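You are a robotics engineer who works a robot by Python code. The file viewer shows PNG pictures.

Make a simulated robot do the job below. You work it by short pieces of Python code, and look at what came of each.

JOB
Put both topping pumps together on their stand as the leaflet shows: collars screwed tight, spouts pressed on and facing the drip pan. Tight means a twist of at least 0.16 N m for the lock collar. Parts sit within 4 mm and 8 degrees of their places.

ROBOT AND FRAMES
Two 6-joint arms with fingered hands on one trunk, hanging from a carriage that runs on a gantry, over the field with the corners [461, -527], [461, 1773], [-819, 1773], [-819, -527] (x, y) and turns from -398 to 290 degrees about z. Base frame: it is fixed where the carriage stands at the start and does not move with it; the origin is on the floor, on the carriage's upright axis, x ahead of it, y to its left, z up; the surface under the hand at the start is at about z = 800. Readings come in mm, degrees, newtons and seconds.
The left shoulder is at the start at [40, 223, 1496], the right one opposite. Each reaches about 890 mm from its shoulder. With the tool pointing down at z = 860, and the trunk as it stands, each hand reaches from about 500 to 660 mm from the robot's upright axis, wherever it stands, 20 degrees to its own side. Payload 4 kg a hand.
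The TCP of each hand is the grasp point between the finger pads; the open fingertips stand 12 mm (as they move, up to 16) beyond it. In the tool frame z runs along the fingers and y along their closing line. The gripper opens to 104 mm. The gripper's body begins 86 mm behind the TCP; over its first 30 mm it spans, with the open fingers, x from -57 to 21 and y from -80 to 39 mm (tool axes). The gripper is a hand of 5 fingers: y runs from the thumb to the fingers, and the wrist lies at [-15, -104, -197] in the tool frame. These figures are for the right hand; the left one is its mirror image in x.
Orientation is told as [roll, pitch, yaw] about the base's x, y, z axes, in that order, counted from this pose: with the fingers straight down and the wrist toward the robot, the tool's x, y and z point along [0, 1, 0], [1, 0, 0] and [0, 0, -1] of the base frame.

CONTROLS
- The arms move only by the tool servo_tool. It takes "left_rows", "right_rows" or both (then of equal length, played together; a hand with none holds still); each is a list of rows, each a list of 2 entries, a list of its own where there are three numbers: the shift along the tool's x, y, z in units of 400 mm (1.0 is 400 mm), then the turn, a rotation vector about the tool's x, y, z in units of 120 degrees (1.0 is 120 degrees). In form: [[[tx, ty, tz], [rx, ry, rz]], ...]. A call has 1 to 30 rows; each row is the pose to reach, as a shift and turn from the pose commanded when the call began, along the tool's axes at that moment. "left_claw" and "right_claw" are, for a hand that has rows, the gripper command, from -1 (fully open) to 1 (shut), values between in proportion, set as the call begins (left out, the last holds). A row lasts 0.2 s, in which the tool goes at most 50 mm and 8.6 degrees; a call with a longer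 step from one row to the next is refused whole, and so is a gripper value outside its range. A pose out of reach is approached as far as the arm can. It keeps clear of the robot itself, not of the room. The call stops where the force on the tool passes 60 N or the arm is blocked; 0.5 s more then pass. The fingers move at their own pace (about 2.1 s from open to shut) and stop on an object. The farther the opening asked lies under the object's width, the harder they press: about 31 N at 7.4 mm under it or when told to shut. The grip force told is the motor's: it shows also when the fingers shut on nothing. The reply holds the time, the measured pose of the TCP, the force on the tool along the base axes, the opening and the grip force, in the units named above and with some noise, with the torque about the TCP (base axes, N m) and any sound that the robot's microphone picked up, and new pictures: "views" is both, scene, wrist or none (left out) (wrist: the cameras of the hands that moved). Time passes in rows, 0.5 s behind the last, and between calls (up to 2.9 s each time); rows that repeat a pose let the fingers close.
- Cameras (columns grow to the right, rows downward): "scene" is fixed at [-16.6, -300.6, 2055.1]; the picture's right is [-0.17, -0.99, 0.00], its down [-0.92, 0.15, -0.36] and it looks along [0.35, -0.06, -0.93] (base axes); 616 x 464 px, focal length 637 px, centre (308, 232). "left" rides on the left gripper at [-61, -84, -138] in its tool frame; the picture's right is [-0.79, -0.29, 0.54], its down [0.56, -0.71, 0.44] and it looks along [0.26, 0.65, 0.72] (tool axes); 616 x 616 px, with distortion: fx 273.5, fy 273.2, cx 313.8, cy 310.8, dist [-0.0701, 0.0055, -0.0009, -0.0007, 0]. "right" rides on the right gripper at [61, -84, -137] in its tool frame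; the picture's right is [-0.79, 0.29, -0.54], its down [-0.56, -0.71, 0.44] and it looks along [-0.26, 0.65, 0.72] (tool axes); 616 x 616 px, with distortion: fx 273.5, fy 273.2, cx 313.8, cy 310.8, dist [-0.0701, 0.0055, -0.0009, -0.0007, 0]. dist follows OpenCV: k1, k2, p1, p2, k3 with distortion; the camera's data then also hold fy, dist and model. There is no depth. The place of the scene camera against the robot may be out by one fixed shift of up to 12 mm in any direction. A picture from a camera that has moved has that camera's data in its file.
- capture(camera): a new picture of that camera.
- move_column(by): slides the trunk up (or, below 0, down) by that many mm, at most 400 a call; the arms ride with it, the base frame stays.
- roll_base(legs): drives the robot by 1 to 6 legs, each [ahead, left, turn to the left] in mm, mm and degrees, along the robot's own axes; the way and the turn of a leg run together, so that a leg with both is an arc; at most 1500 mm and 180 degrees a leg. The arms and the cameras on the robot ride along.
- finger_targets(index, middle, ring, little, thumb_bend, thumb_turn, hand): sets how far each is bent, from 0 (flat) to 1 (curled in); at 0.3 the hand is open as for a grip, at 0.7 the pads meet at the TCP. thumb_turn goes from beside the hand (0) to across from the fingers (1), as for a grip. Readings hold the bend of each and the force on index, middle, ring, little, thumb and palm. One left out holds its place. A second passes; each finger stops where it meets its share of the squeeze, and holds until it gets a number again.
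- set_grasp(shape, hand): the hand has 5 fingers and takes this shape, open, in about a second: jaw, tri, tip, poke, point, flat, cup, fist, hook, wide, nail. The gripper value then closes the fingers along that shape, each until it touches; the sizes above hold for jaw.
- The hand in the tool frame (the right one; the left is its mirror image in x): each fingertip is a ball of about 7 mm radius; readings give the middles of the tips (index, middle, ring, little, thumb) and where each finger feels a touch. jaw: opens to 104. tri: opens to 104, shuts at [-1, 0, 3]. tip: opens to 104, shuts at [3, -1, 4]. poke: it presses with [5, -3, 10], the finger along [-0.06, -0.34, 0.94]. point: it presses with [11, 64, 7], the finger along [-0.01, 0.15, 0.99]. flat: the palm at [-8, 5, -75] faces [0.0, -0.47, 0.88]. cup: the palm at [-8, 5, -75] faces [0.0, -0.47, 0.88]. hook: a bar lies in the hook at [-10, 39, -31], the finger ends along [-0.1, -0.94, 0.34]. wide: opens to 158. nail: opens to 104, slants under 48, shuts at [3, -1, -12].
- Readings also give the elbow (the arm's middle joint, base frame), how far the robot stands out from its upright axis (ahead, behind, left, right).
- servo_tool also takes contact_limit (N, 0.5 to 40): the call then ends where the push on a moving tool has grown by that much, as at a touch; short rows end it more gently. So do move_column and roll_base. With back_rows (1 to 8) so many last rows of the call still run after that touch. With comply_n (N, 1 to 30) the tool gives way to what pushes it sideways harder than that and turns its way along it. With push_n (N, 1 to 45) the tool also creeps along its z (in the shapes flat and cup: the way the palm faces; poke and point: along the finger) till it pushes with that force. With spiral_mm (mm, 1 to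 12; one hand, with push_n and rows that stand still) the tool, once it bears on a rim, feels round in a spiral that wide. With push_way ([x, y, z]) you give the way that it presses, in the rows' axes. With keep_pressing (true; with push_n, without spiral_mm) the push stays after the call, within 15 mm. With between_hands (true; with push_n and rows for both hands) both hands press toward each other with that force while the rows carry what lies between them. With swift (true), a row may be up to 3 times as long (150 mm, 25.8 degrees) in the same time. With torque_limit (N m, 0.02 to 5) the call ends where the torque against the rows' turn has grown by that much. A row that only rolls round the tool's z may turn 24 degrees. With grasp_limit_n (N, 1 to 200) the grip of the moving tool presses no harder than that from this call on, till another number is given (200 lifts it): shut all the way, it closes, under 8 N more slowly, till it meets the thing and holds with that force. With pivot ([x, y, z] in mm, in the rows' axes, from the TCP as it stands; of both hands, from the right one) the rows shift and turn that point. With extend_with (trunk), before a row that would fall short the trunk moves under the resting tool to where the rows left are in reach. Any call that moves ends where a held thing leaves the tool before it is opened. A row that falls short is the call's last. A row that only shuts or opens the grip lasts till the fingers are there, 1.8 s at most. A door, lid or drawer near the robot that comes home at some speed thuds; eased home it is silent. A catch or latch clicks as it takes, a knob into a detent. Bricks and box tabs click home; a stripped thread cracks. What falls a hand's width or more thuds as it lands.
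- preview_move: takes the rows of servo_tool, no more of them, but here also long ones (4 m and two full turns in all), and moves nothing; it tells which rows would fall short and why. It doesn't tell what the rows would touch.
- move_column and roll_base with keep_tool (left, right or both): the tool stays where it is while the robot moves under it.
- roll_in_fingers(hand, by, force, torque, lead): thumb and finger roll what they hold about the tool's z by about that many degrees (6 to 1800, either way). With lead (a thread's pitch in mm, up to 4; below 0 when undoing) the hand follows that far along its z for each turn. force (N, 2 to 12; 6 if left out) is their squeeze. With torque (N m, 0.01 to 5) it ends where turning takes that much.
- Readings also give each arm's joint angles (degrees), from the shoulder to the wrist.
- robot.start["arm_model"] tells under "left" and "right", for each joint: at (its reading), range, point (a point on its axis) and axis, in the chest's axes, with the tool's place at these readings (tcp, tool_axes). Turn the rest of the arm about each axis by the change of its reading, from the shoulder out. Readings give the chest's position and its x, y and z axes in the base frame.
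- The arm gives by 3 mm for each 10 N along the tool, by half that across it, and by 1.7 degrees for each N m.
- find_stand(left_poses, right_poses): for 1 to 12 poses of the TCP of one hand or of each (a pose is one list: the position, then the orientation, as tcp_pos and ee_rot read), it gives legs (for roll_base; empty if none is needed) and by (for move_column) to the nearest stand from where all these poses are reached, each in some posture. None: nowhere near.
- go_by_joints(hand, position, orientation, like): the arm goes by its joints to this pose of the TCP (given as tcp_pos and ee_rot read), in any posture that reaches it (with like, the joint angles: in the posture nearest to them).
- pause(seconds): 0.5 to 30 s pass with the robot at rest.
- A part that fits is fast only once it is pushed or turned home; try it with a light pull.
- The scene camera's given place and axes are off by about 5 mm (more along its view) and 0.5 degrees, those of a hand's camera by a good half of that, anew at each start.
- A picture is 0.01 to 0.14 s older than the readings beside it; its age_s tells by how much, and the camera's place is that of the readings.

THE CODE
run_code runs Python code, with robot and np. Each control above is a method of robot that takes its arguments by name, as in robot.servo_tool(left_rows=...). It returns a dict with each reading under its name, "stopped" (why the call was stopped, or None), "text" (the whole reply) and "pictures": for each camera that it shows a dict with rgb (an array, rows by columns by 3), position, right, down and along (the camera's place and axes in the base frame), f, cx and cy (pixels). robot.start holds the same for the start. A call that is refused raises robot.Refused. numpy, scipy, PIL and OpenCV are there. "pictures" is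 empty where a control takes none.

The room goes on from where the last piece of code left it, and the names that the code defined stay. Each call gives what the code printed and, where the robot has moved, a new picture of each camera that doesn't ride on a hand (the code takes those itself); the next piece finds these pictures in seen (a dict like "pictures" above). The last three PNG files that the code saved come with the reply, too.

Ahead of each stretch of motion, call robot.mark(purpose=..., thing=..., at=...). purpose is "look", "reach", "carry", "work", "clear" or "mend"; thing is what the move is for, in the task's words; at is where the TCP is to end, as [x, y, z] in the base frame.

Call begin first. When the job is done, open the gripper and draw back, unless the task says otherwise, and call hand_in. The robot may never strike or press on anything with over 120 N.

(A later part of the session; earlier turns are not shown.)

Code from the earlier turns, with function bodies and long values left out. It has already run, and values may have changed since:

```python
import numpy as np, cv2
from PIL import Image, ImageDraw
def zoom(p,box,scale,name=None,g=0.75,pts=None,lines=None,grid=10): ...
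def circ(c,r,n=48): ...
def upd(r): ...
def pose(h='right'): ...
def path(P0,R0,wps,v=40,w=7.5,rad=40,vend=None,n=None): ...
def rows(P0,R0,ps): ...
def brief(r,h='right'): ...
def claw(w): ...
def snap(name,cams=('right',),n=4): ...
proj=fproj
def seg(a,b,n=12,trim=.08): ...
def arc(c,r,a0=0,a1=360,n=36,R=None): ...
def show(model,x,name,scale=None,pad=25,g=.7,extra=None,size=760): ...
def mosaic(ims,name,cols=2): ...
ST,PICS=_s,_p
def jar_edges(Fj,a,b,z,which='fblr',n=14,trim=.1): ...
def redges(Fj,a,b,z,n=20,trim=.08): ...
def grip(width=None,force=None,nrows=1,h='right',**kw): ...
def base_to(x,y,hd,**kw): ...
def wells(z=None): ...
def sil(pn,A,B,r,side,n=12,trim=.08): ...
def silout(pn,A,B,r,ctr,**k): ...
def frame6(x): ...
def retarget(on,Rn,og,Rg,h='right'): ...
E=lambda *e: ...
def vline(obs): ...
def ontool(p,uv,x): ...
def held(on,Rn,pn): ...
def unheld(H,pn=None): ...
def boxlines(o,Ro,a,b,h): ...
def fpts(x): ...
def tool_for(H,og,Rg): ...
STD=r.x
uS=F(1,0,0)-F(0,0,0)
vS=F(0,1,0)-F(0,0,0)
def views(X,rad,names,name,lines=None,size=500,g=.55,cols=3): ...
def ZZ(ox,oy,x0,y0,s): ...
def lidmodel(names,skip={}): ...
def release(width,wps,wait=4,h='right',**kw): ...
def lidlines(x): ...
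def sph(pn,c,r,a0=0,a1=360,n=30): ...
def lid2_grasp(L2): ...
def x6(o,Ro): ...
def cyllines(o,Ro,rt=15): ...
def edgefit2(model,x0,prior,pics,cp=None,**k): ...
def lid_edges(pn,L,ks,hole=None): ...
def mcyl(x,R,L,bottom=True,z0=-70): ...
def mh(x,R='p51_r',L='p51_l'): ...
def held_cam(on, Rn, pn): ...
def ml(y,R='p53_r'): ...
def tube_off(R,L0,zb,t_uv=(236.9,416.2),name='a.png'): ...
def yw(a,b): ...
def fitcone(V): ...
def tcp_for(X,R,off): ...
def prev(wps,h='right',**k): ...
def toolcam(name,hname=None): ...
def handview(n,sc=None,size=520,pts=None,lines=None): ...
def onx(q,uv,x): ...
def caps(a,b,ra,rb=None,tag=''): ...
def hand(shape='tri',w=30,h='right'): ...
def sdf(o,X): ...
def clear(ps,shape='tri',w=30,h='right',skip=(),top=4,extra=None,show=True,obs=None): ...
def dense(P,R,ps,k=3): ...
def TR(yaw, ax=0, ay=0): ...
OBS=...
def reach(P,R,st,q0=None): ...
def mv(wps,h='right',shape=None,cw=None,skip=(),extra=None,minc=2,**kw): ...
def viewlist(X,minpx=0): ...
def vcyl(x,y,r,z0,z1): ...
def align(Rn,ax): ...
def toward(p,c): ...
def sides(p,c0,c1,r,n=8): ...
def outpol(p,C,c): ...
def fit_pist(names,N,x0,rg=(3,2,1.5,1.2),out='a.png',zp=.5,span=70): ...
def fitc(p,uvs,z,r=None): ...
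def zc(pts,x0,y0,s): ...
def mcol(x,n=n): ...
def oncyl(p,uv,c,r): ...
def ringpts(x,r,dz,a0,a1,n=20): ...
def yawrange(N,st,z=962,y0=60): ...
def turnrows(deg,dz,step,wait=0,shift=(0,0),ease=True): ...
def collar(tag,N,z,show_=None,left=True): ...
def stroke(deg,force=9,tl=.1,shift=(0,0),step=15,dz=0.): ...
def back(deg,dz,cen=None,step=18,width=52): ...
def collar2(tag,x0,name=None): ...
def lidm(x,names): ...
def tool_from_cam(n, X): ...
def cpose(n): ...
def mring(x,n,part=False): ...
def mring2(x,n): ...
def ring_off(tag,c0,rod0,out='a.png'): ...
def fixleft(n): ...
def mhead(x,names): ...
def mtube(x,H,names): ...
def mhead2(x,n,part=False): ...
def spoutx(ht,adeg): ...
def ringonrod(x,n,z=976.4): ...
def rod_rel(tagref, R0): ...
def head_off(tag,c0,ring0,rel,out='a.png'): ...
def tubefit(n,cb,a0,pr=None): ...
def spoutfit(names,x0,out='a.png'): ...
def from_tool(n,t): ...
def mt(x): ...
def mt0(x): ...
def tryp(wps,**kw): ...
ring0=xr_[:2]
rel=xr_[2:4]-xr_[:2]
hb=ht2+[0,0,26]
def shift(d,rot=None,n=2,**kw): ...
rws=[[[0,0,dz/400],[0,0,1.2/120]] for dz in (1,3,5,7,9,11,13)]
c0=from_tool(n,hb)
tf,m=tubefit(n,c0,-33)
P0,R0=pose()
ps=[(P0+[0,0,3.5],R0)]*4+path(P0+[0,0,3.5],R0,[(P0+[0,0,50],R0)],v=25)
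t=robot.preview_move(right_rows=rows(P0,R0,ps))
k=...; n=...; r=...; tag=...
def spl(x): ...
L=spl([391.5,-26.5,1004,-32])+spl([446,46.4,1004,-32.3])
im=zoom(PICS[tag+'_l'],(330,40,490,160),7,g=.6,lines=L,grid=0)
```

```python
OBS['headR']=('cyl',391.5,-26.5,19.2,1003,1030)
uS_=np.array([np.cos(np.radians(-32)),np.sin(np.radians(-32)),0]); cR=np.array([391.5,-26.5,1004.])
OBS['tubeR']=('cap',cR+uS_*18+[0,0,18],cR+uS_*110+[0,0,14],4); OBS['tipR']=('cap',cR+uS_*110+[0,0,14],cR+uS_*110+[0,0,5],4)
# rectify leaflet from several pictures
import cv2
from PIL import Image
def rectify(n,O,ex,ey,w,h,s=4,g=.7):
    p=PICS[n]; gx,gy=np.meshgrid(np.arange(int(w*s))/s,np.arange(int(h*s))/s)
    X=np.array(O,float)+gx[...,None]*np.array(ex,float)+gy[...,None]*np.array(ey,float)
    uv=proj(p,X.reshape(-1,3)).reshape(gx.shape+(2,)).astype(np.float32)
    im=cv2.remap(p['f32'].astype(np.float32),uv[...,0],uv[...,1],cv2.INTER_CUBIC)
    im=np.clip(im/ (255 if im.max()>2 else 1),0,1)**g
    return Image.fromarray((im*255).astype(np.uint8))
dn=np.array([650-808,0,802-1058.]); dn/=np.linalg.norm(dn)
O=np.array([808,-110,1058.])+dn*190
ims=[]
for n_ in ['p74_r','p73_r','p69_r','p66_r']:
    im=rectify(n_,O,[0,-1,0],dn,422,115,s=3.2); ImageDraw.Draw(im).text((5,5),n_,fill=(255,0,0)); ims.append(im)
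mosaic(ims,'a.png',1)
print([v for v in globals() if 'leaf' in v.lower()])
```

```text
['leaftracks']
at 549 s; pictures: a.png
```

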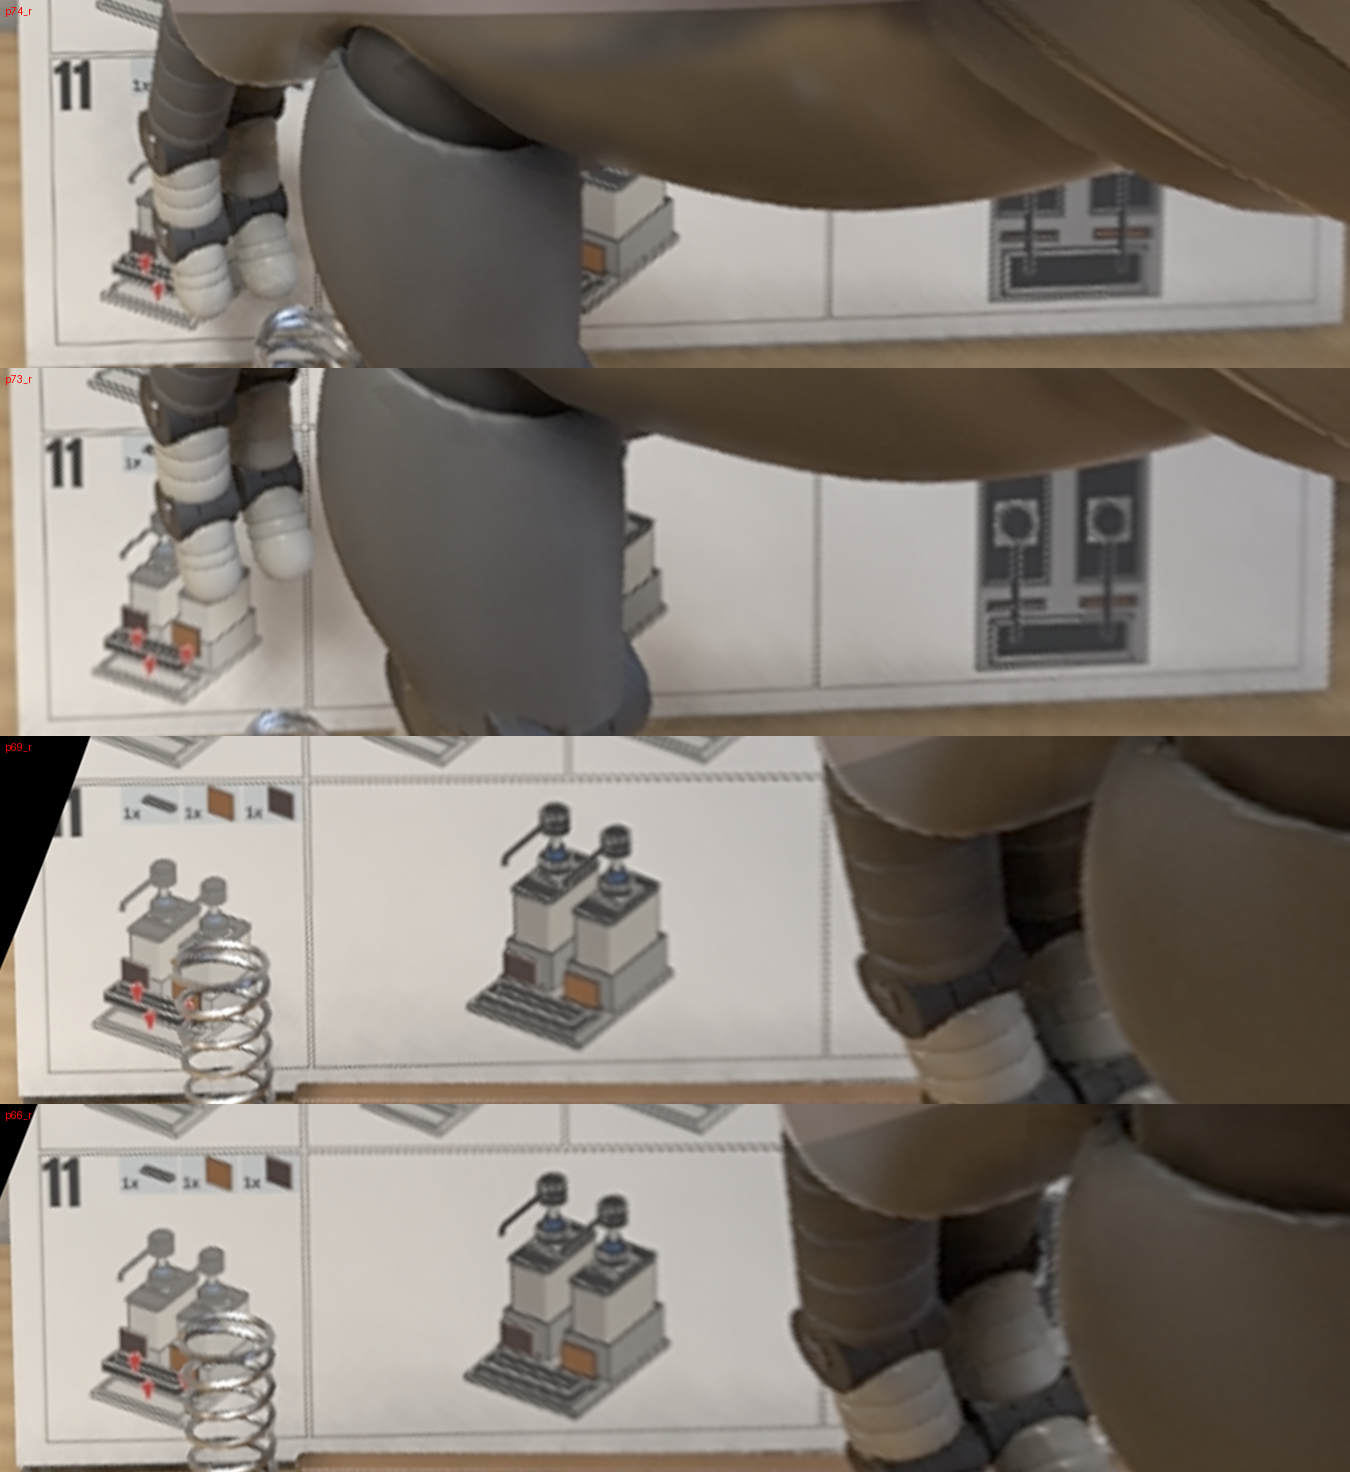

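```python
print(STD, uS, vS)
S0=np.array([STD[0],STD[1],0.]); U=np.array([np.cos(np.radians(-32.9)),np.sin(np.radians(-32.9)),0]); V=np.array([-U[1],U[0],0])
def W(u,v,z): return S0+U*u+V*v+np.array([0,0,z])
def toS(X): X=np.array(X,float); return np.array([(X-S0)@U,(X-S0)@V,X[2]])
for q in ([100,0,812],[70,-46,815],[70,46,815]):
    print(q,viewlist(W(*q))[:25])
```

```text
[417.9  10.8 -32.9 118.5  67.7  92.7 864.2] [ 0.8 -0.5  0. ] [0.5 0.8 0. ]
[100, 0, 812] [(0.83, 'p62_r'), (0.84, 'p61_r'), (0.96, 'p60_r'), (1.08, 'p10_r'), (1.09, 'p106_r'), (1.12, 'p113_r'), (1.14, 'p114_r'), (1.15, 'p27_r'), (1.16, 'p26_r'), (1.17, 'p105_r'), (1.21, 'p142_r'), (1.21, 'p143_r'), (1.21, 'p48_r'), (1.22, 'p19_r'), (1.23, 'p25_r'), (1.24, 'p104_r'), (1.25, 'p109_r'), (1.25, 'p110_r'), (1.25, 'p111_r'), (1.25, 'p112_r'), (1.25, 'p120_r'), (1.25, 'p35_r'), (1.25, 'p47_r'), (1.26, 'p107_r'), (1.27, 'p108_r')]
[70, -46, 815] [(0.68, 'p61_r'), (0.68, 'p62_r'), (0.83, 'p60_r'), (1.01, 'p10_r'), (1.03, 'p142_r'), (1.03, 'p143_r'), (1.07, 'p106_r'), (1.07, 'p113_r'), (1.08, 'p114_r'), (1.08, 'p19_r'), (1.09, 'p26_r'), (1.09, 'p27_r'), (1.11, 'p105_r'), (1.11, 'p141_r'), (1.15, 'p120_r'), (1.15, 'p48_r'), (1.17, 'p25_r'), (1.18, 'p104_r'), (1.19, 'p130_r'), (1.19, 'p47_r'), (1.19, 'p58_r'), (1.2, 'p109_r'), (1.2, 'p110_r'), (1.2, 'p111_r'), (1.2, 'p112_r')]
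[70, 46, 815] [(0.93, 'p61_r'), (0.93, 'p62_r'), (1.04, 'p60_r'), (1.05, 'p10_r'), (1.1, 'p106_r'), (1.12, 'p27_r'), (1.13, 'p113_r'), (1.13, 'p26_r'), (1.14, 'p114_r'), (1.17, 'p105_r'), (1.17, 'p35_r'), (1.18, 'p48_r'), (1.2, 'p112_r'), (1.2, 'p25_r'), (1.21, 'p104_r'), (1.21, 'p107_r'), (1.21, 'p108_r'), (1.21, 'p109_r'), (1.21, 'p110_r'), (1.21, 'p111_r'), (1.23, 'p34_r'), (1.23, 'p47_r'), (1.24, 'p139_r'), (1.24, 'p65_r'), (1.24, 'p77_r')]
at 549 s; pictures: none, as the robot has not moved
```

```python
views(W(90,0,815),85,['p62_r','p61_r','p60_r','p10_r','p0_r','p9_r','p18_r','p151_r','p154_r'],'a.png',size=520,g=.7)
views(W(90,0,815),85,['p0_s','p158_s','p1_l','p12_l','p19_r','p142_r'],'b.png',size=520,g=.7)
```

```text
at 549 s; pictures: a.png, b.png
```

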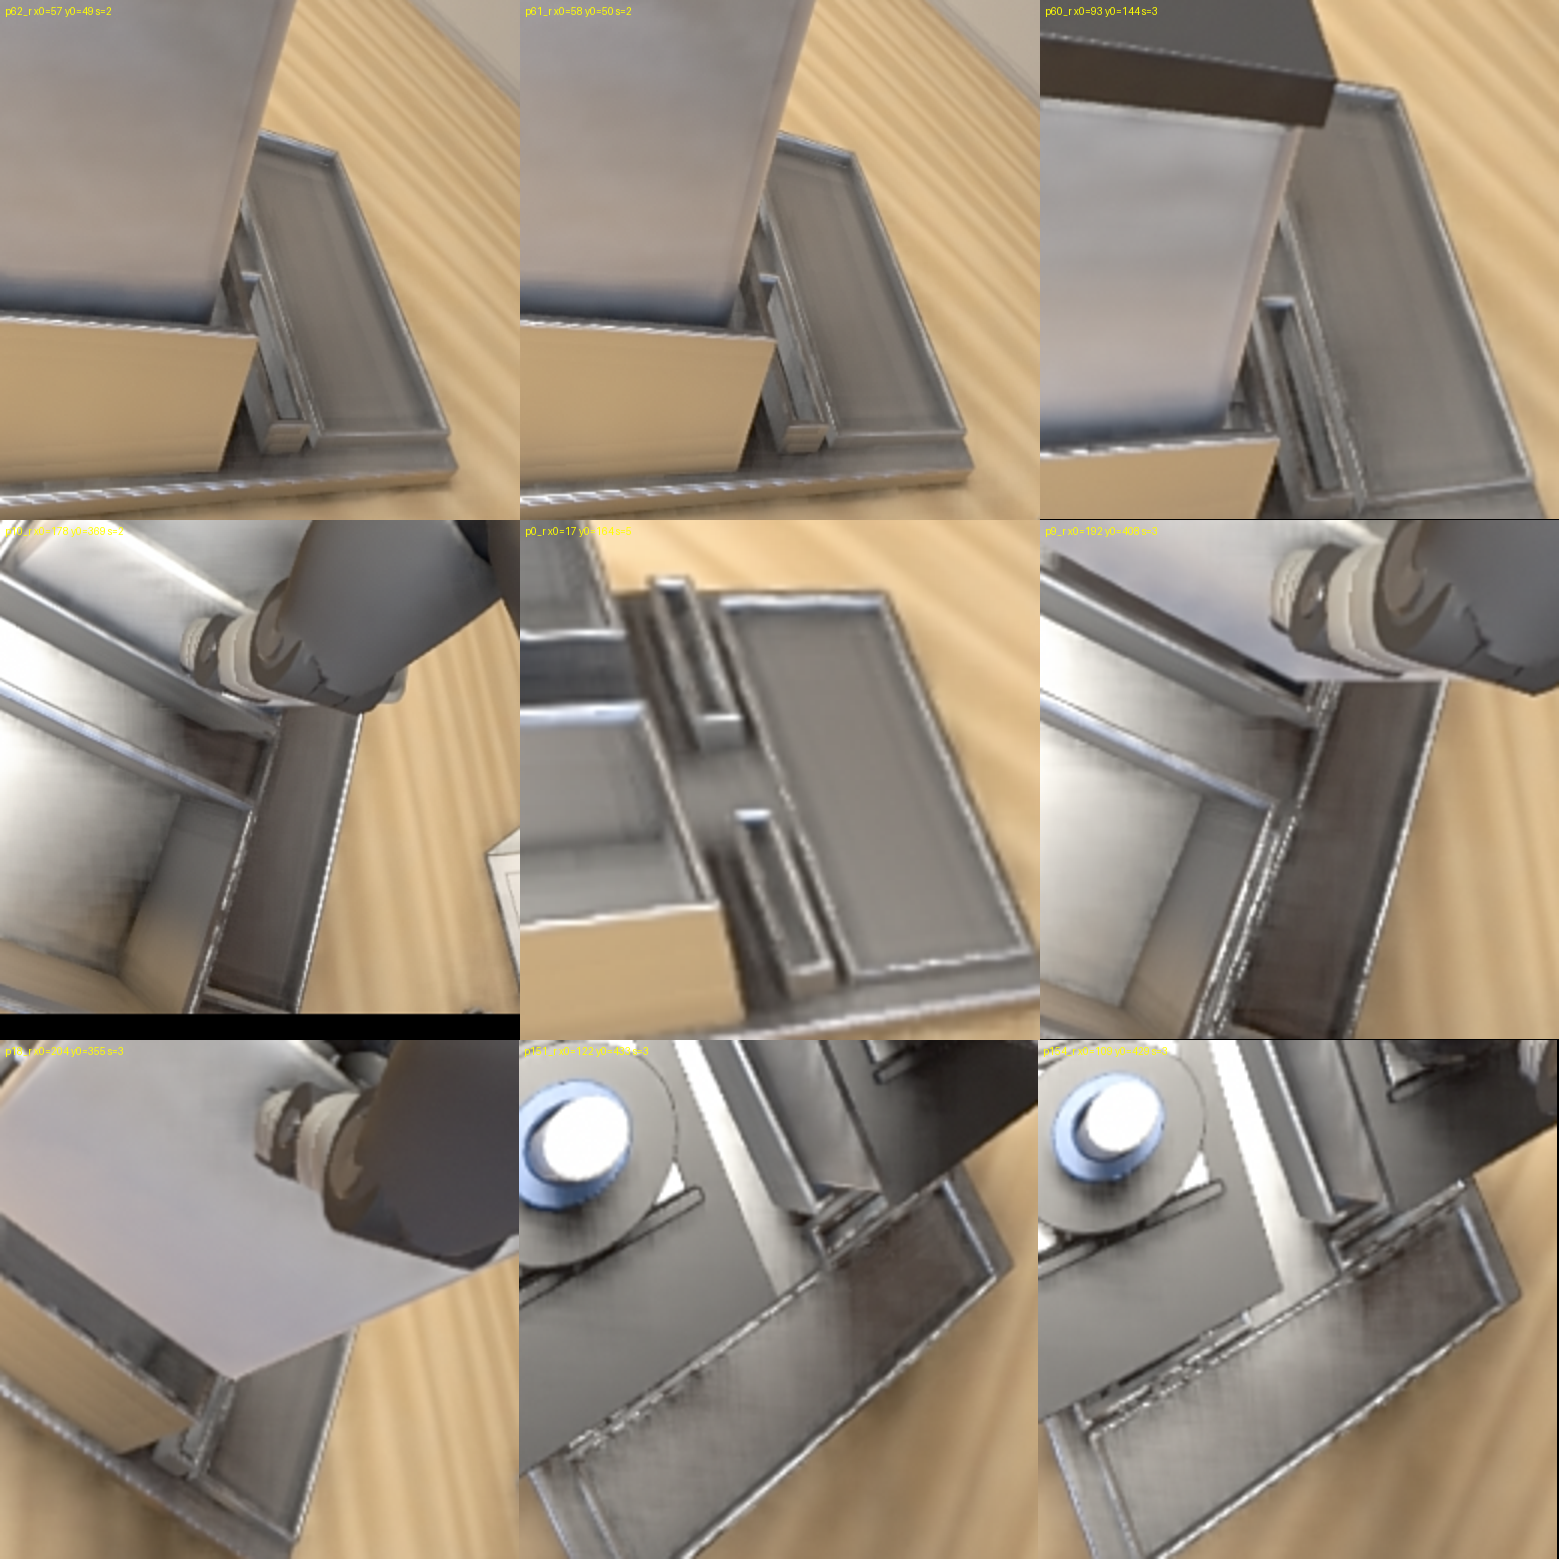

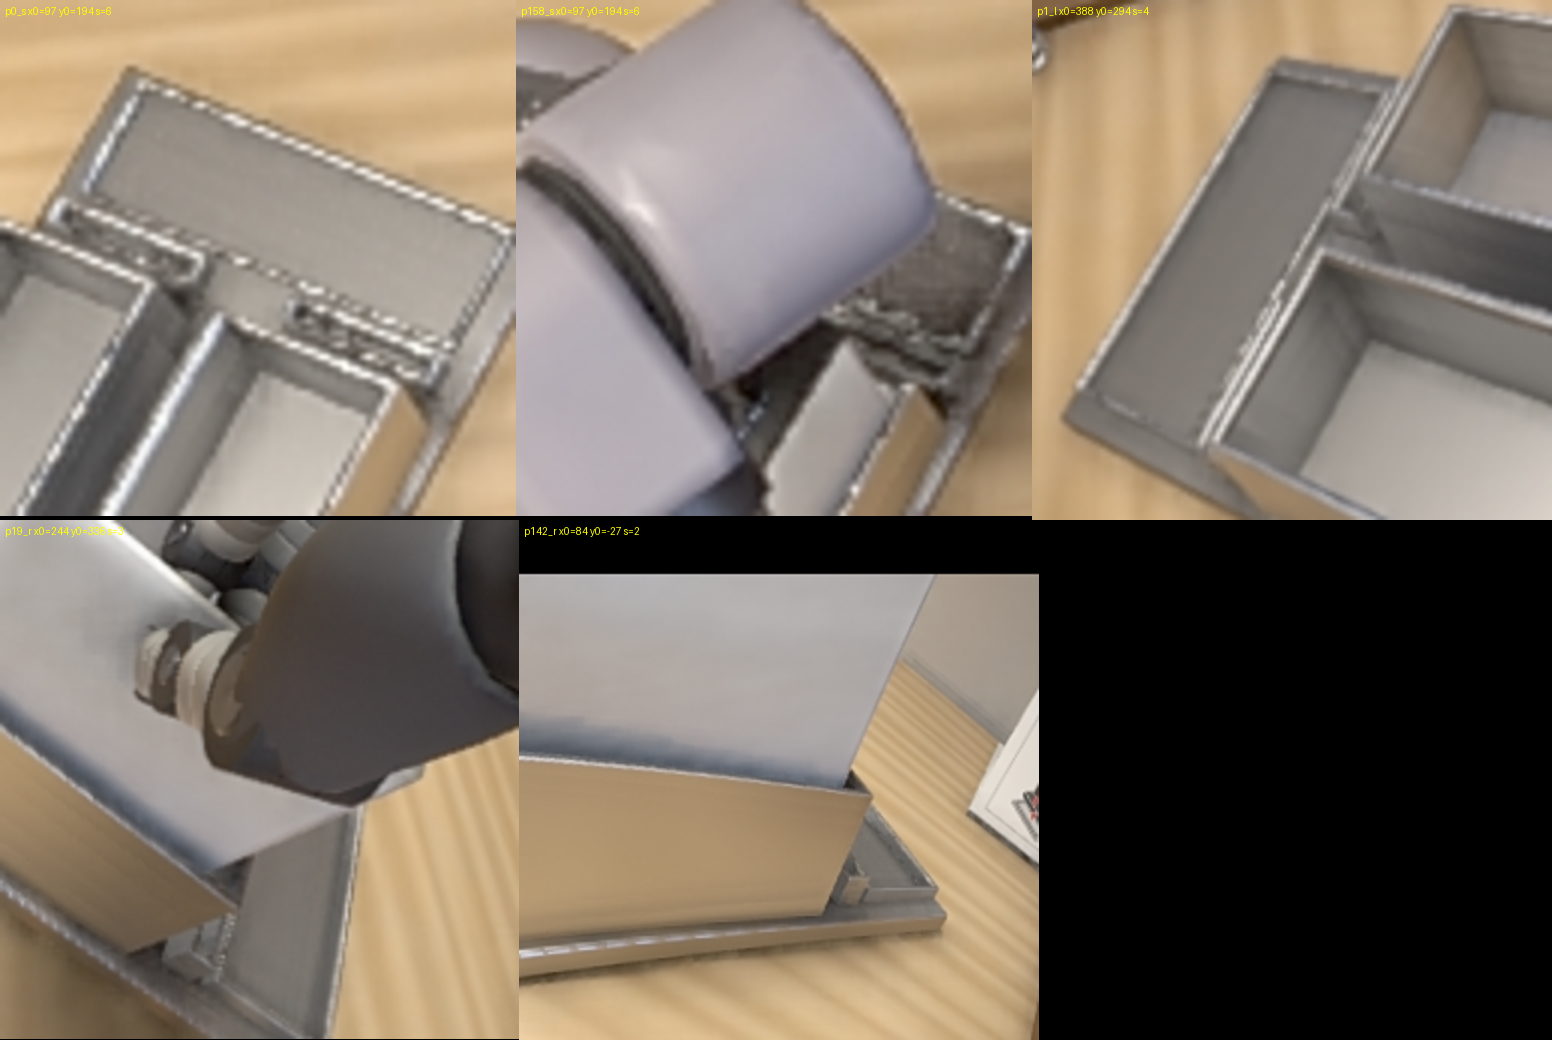

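```python
zoom(PICS['p0_r'],(35,190,125,290),11,name='a.png',g=.7,grid=10)
zoom(PICS['p61_r'],(160,100,300,300),6,name='b.png',g=.7,grid=10)
zoom(PICS['p60_r'],(150,160,280,340),6,name='c.png',g=.7,grid=10)
for n_ in ['p0_r','p61_r','p60_r','p142_r','p0_s','p1_l','p151_r']: print(n_,toS(PICS[n_]['position']))
```

```text
p0_r [  31.5 -362.  1232.9]
p61_r [  23.2 -161.5  954.4]
p60_r [  21.9 -157.7 1006.2]
p142_r [-101.5 -220.   954.6]
p0_s [-197.9 -506.8 2056.4]
p1_l [ -94.   141.2 1160.5]
p151_r [  -8.3  -54.4 1176.2]
at 549 s; pictures: a.png, b.png, c.png
```

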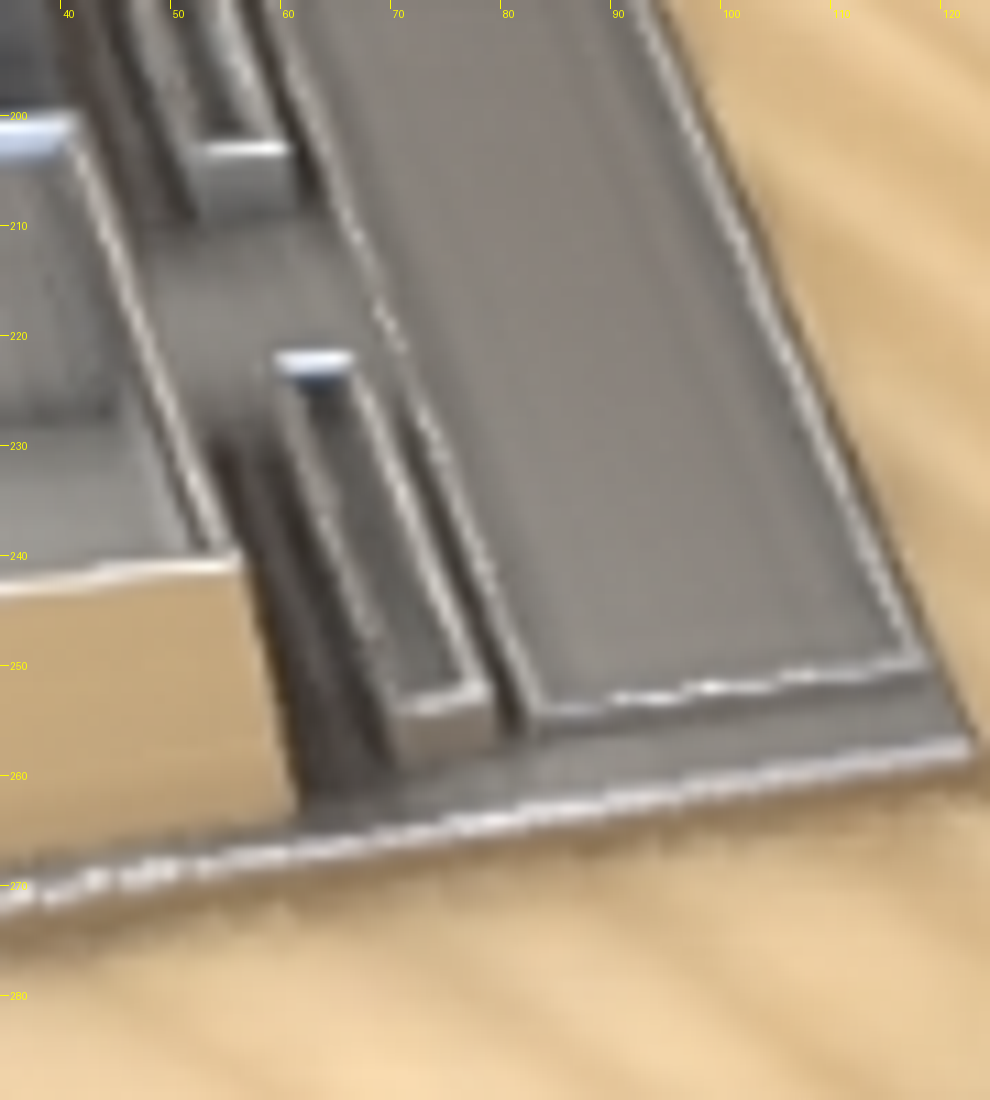

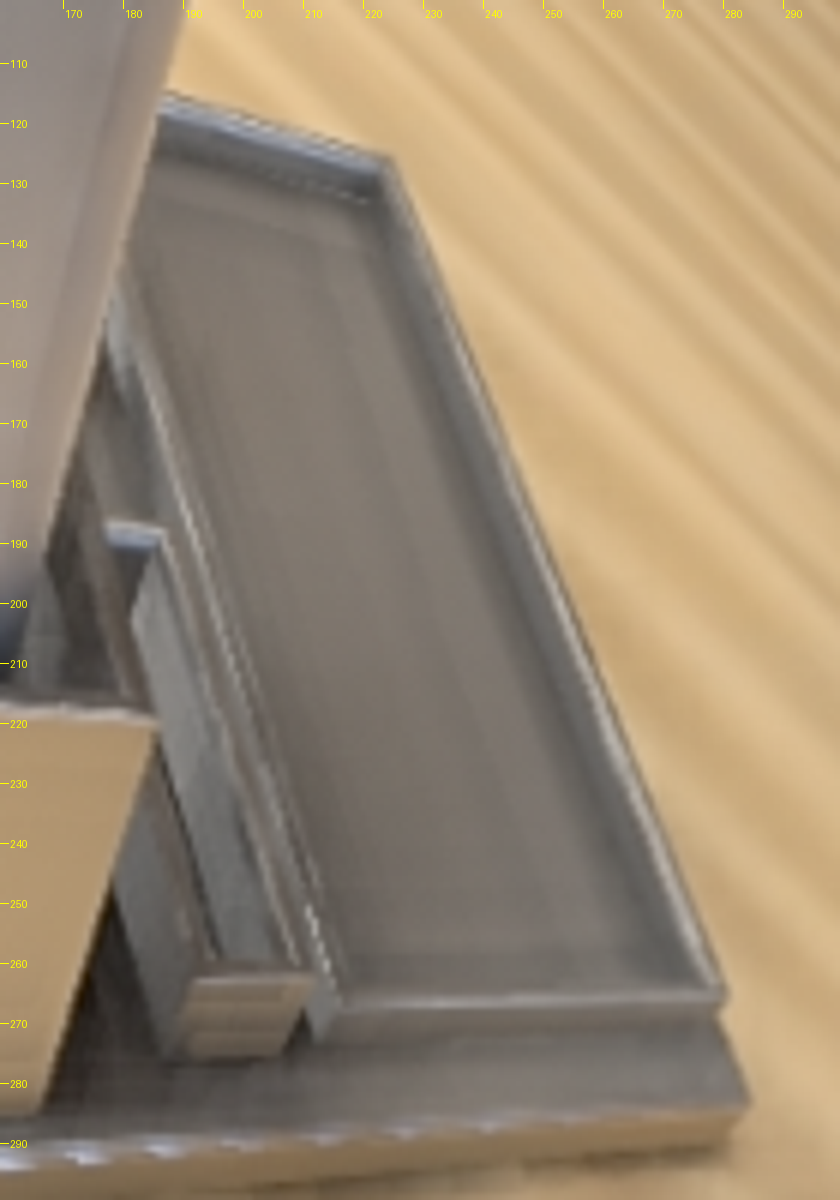

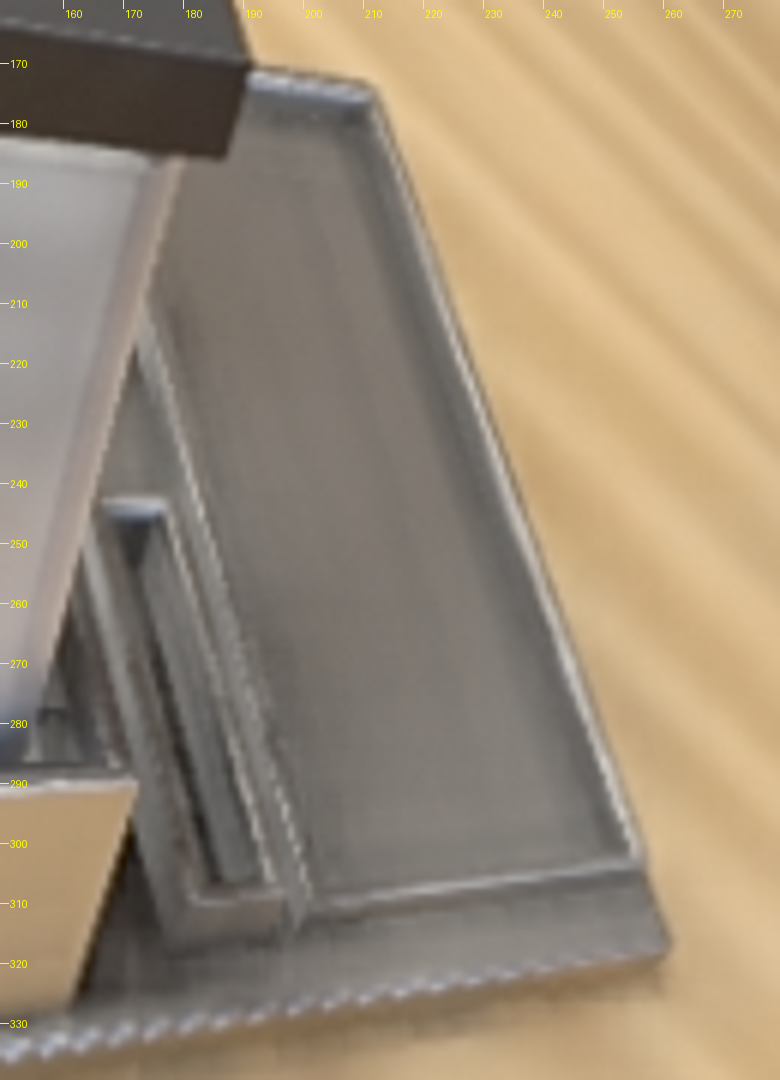

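```python
zoom(PICS['p142_r'],(235,90,325,180),10,name='a.png',g=.7,grid=10)
zoom(PICS['p1_l'],(390,300,500,430),8,name='b.png',g=.7,grid=10)
zoom(PICS['p0_r'],(35,170,115,220),11,name='c.png',g=.7,grid=10)
```

```text
at 549 s; pictures: a.png, b.png, c.png
```

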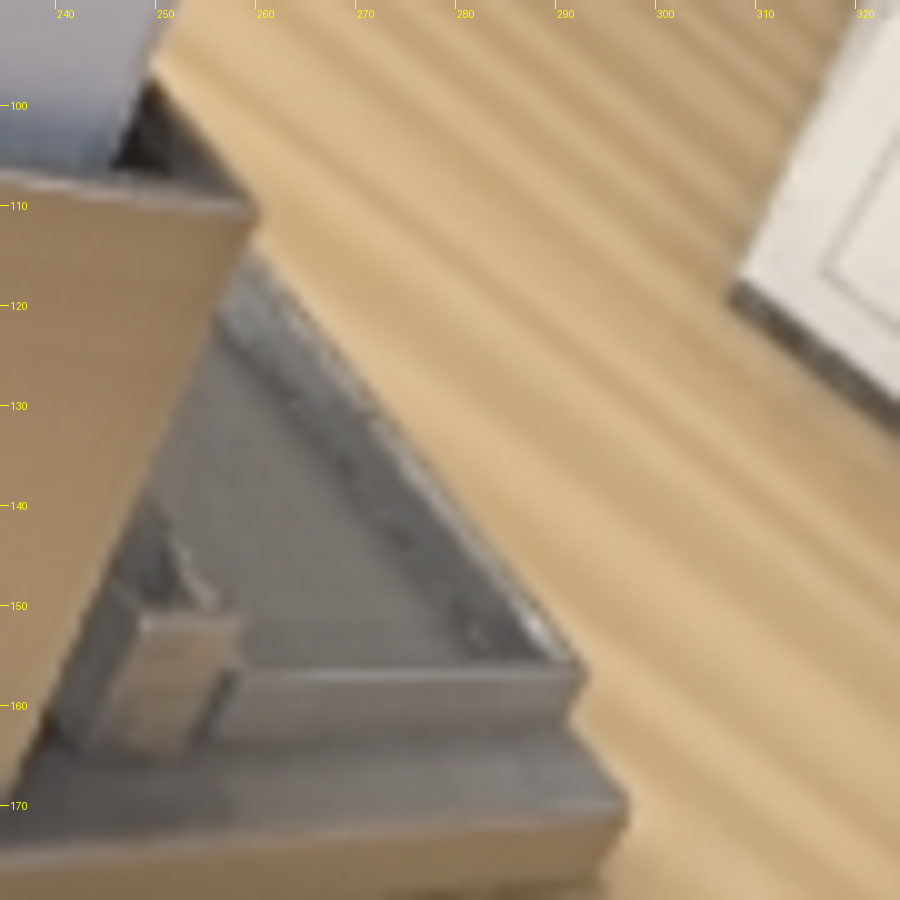

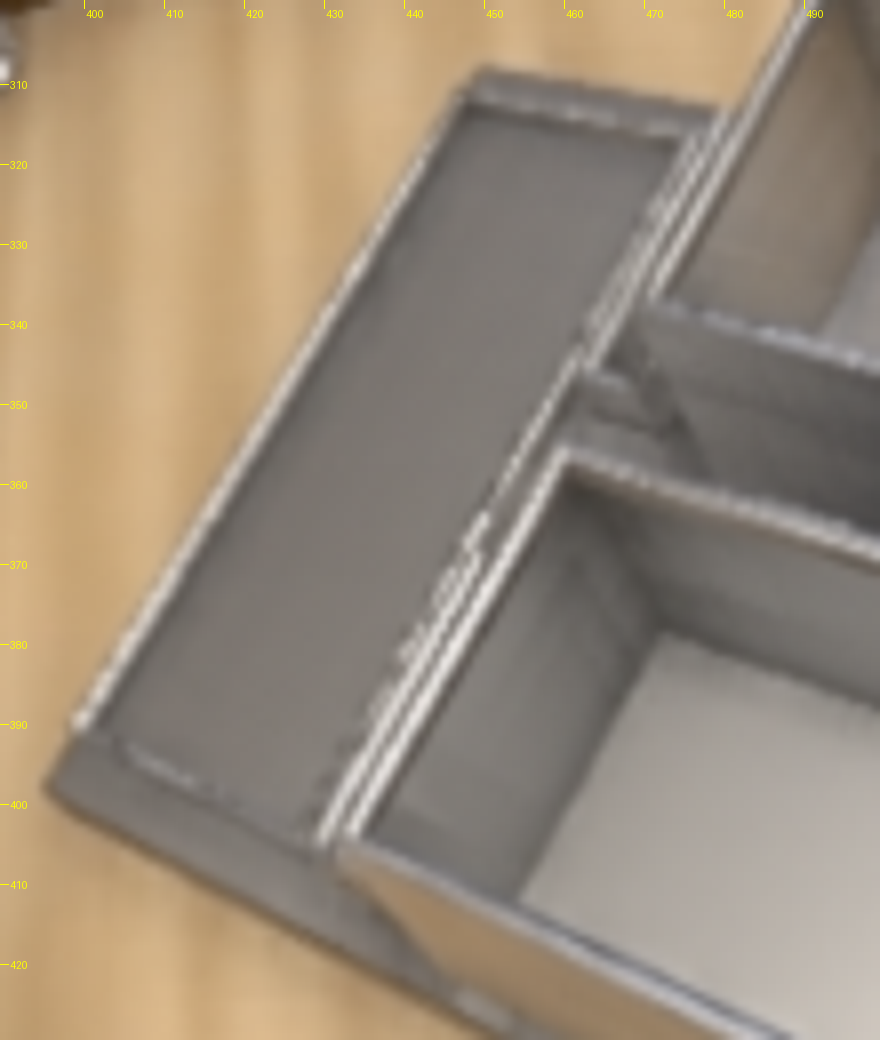

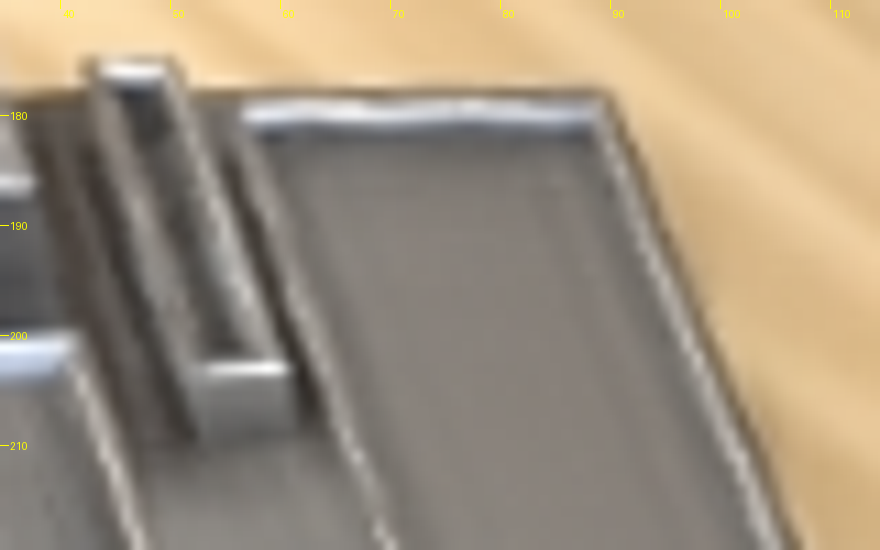

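```python
from scipy.optimize import least_squares
def pk(x0,y0,s,d): return {a:(x0+b[0]/s-.5,y0+b[1]/s-.5) for a,b in d.items()}
PK={
'p0_r':{**pk(35,190,11,{'wt':(243,562),'wb':(299,812),'s_bn':(393,713),'s_fn':(490,697),'s_bf':(272,351),'s_ff':(352,349),'sb_bn':(398,768),'sb_fn':(494,750),'S_bn':(192,157),'S_fn':(290,152),'Sb_bn':(198,218),'Sb_fn':(296,208),'r_bn':(528,717),'r_fn':(928,664),'p_fn':(975,750)}),
        **pk(35,170,11,{'S_bf':(88,60),'S_ff':(172,58),'r_bf':(235,100),'r_ff':(607,98)})},
'p61_r':pk(160,100,6,{'wt':(159,724),'wb':(41,1112),'s_bn':(190,984),'s_fn':(316,978),'s_bf':(102,519),'s_ff':(168,524),'sb_bn':(162,1062),'sb_fn':(281,1056),'r_bn':(338,1008),'r_fn':(728,1000),'rb_fn':(716,1022),'r_ff':(392,155),'p_fn':(750,1106),'pb_fn':(738,1138)}),
'p60_r':pk(150,160,6,{'wt':(138,790),'wb':(73,1005),'s_bn':(190,906),'s_fn':(283,896),'s_bf':(100,499),'s_ff':(168,496),'sb_bn':(175,955),'sb_fn':(272,940),'r_bn':(308,912),'r_fn':(648,866),'r_ff':(376,83),'p_fn':(673,946),'pb_fn':(667,972)}),
'p142_r':pk(235,90,10,{'wt':(262,214),'s_bn':(143,628),'s_fn':(246,620),'sb_bn':(88,752),'sb_fn':(185,745),'r_bn':(240,678),'r_fn':(590,678),'rb_fn':(566,722),'rb_bn':(212,742),'p_fn':(631,808),'pb_fn':(600,872)}),
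'p1_l':pk(390,300,8,{'p_fn':(481,64),'p_ff':(42,788),'r_fn':(459,90),'r_ff':(72,728),'Wt':(335,850),'Wt2':(562,445),'wt2':(645,303)})}
def smodel(x):
    zp,up,vp,u0r,u1r,vr,zr,u0s,u1s,hs,zs,vs,zt=x[:13]
    return {'wt':(59.25,-80.2,864.2),'wb':(59.25,-80.2,zp),'Wt':(59.25,80.2,864.2),'Wt2':(59.25,12.5,864.2),'wt2':(59.25,-12.5,864.2),
    's_bn':(u0s,-vs-hs,zs),'s_fn':(u1s,-vs-hs,zs),'s_bf':(u0s,-vs+hs,zs),'s_ff':(u1s,-vs+hs,zs),'sb_bn':(u0s,-vs-hs,zp),'sb_fn':(u1s,-vs-hs,zp),
    'S_bn':(u0s,vs-hs,zs),'S_fn':(u1s,vs-hs,zs),'S_bf':(u0s,vs+hs,zs),'S_ff':(u1s,vs+hs,zs),'Sb_bn':(u0s,vs-hs,zp),'Sb_fn':(u1s,vs-hs,zp),
    'r_bn':(u0r,-vr,zr),'r_fn':(u1r,-vr,zr),'r_bf':(u0r,vr,zr),'r_ff':(u1r,vr,zr),'rb_fn':(u1r,-vr,zp),'rb_bn':(u0r,-vr,zp),'p_fn':(up,-vp,zp),'p_ff':(up,vp,zp),'pb_fn':(up,-vp,zt)}
names=list(PK)
def res(x):
    M=smodel(x); o=[]
    for i,n_ in enumerate(names):
        dd=x[13+3*i:16+3*i]
        for a,b in PK[n_].items(): o+=list((proj(PICS[n_],W(*M[a])+dd)-b)/.5)
        o+=list(dd/1.5)
    return np.array(o+[(x[12]-801.5)/1.5])
x0=np.r_[808,135,84,88,135,72,814,70,80,30,822,46.35,801.5,np.zeros(3*len(names))]
s_=least_squares(res,x0,loss='soft_l1'); SM=s_.x[:13]
print(dict(zip('zp,up,vp,u0r,u1r,vr,zr,u0s,u1s,hs,zs,vs,zt'.split(','),SM.round(1)))); print(s_.x[13:].reshape(-1,3)); print(np.sqrt(np.mean(res(s_.x)**2)))
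M=smodel(s_.x)
for i,n_ in enumerate(names): print(n_,{a:(proj(PICS[n_],W(*M[a])+s_.x[13+3*i:16+3*i])-b).round(1).tolist() for a,b in PK[n_].items()})
```

```text
{'zp': np.float64(812.1), 'up': np.float64(137.6), 'vp': np.float64(85.1), 'u0r': np.float64(87.3), 'u1r': np.float64(135.4), 'vr': np.float64(74.0), 'zr': np.float64(817.8), 'u0s': np.float64(72.0), 'u1s': np.float64(82.8), 'hs': np.float64(28.8), 'zs': np.float64(824.8), 'vs': np.float64(46.3), 'zt': np.float64(803.8)}
[[ 0.7  0.7 -0.1]
 [ 0.3 -1.   0.5]
 [-0.2 -1.1 -0.7]
 [ 0.1  0.3 -0.1]
 [ 0.  -0.7  0.1]]
1.6220236604260454
p0_r {'wt': [0.1, 0.1], 'wb': [0.2, 0.5], 's_bn': [0.2, -0.3], 's_fn': [0.3, -0.1], 's_bf': [-1.0, 0.5], 's_ff': [0.5, -0.1], 'sb_bn': [0.7, -0.1], 'sb_fn': [0.7, 0.2], 'S_bn': [-0.5, -0.3], 'S_fn': [-0.7, -0.3], 'Sb_bn': [0.2, 0.2], 'Sb_fn': [-0.3, 0.6], 'r_bn': [0.7, -0.2], 'r_fn': [0.4, -0.4], 'p_fn': [0.1, -0.5], 'S_bf': [-1.1, -0.0], 'S_ff': [-0.3, 0.1], 'r_bf': [-1.8, 0.2], 'r_ff': [-0.8, 0.1]}
p61_r {'wt': [0.0, -0.0], 'wb': [-0.2, 0.3], 's_bn': [1.5, -0.1], 's_fn': [-0.2, 0.5], 's_bf': [-6.3, -1.2], 's_ff': [0.7, 0.4], 'sb_bn': [1.3, -0.6], 'sb_fn': [-0.3, -0.5], 'r_bn': [-0.2, 0.5], 'r_fn': [0.9, -0.2], 'rb_fn': [-0.8, 0.6], 'r_ff': [-0.4, 0.1], 'p_fn': [1.4, -0.4], 'pb_fn': [-1.9, 0.0]}
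p60_r {'wt': [0.1, -0.3], 'wb': [-0.6, 0.9], 's_bn': [0.4, 0.2], 's_fn': [0.7, -0.1], 's_bf': [-2.6, -0.4], 's_ff': [1.0, 0.3], 'sb_bn': [-0.2, -0.2], 'sb_fn': [-1.3, 0.1], 'r_bn': [0.2, -0.6], 'r_fn': [0.6, -0.5], 'r_ff': [-0.3, 0.8], 'p_fn': [0.3, 0.4], 'pb_fn': [-2.5, -0.0]}
p142_r {'wt': [0.0, 0.1], 's_bn': [0.1, 0.0], 's_fn': [-0.6, 0.7], 'sb_bn': [-0.0, 0.0], 'sb_fn': [-0.3, 0.2], 'r_bn': [-0.1, 0.6], 'r_fn': [0.2, -0.2], 'rb_fn': [-0.2, 0.0], 'rb_bn': [0.1, -0.5], 'p_fn': [1.1, -0.5], 'pb_fn': [0.2, -0.6]}
p1_l {'p_fn': [0.2, -0.7], 'p_ff': [0.2, 1.1], 'r_fn': [-0.1, -0.4], 'r_ff': [-0.1, 0.9], 'Wt': [0.4, -0.6], 'Wt2': [-0.0, -0.0], 'wt2': [-1.0, 0.4]}
at 549 s; pictures: none, as the robot has not moved
```

```python
print(viewlist([271,-449,822])[:30]); print(viewlist([379,-240,835])[:30]); print(viewlist([380,-315,835])[:30])
nm=[b for a,b in viewlist([271,-449,822])[:9]]
views([271,-449,822],80,nm,'a.png',size=520,g=.6)
nm=[b for a,b in viewlist([379,-278,835])[:9]]
views([379,-278,835],75,nm,'b.png',size=520,g=.6)
```

```text
[(0.81, 'p117_r'), (0.81, 'p118_r'), (0.92, 'p116_r'), (1.18, 'p21_r'), (1.18, 'p80_r'), (1.19, 'p81_r'), (1.26, 'p79_r'), (1.32, 'p142_r'), (1.32, 'p143_r'), (1.37, 'p141_r'), (1.56, 'p20_r'), (1.59, 'p0_r'), (1.63, 'p24_r'), (1.77, 'p11_r'), (1.93, 'p36_r'), (1.95, 'p41_r'), (1.96, 'p17_r'), (1.97, 'p33_r'), (2.0, 'p0_s'), (2.0, 'p132_s'), (2.0, 'p13_s'), (2.0, 'p145_s'), (2.0, 'p150_s'), (2.0, 'p158_s'), (2.0, 'p162_s'), (2.0, 'p1_s'), (2.0, 'p20_s'), (2.0, 'p28_s'), (2.0, 'p36_s'), (2.0, 'p3_s')]
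[(0.58, 'p62_r'), (0.59, 'p61_r'), (0.74, 'p60_r'), (0.79, 'p117_r'), (0.79, 'p118_r'), (0.87, 'p142_r'), (0.87, 'p143_r'), (0.89, 'p80_r'), (0.89, 'p81_r'), (0.9, 'p116_r'), (0.95, 'p141_r'), (0.97, 'p79_r'), (1.05, 'p49_r'), (1.12, 'p51_r'), (1.13, 'p20_r'), (1.16, 'p24_r'), (1.28, 'p11_r'), (1.34, 'p125_r'), (1.34, 'p126_r'), (1.34, 'p128_r'), (1.34, 'p129_r'), (1.35, 'p121_r'), (1.35, 'p122_r'), (1.35, 'p123_r'), (1.35, 'p124_r'), (1.35, 'p127_r'), (1.35, 'p36_r'), (1.37, 'p33_r'), (1.39, 'p8_r'), (1.44, 'p17_r')]
[(0.73, 'p99_r'), (0.77, 'p117_r'), (0.78, 'p118_r'), (0.79, 'p61_r'), (0.89, 'p116_r'), (0.92, 'p60_r'), (0.93, 'p50_r'), (0.98, 'p80_r'), (0.98, 'p81_r'), (1.02, 'p49_r'), (1.04, 'p142_r'), (1.04, 'p143_r'), (1.06, 'p79_r'), (1.1, 'p141_r'), (1.11, 'p51_r'), (1.15, 'p1_r'), (1.2, 'p20_r'), (1.25, 'p24_r'), (1.37, 'p11_r'), (1.46, 'p8_r'), (1.49, 'p36_r'), (1.53, 'p0_r'), (1.54, 'p33_r'), (1.55, 'p17_r'), (1.62, 'p41_r'), (1.74, 'p35_r'), (1.77, 'p34_r'), (1.86, 'p3_l'), (1.87, 'p2_l'), (1.87, 'p4_l')]
at 549 s; pictures: a.png, b.png
```

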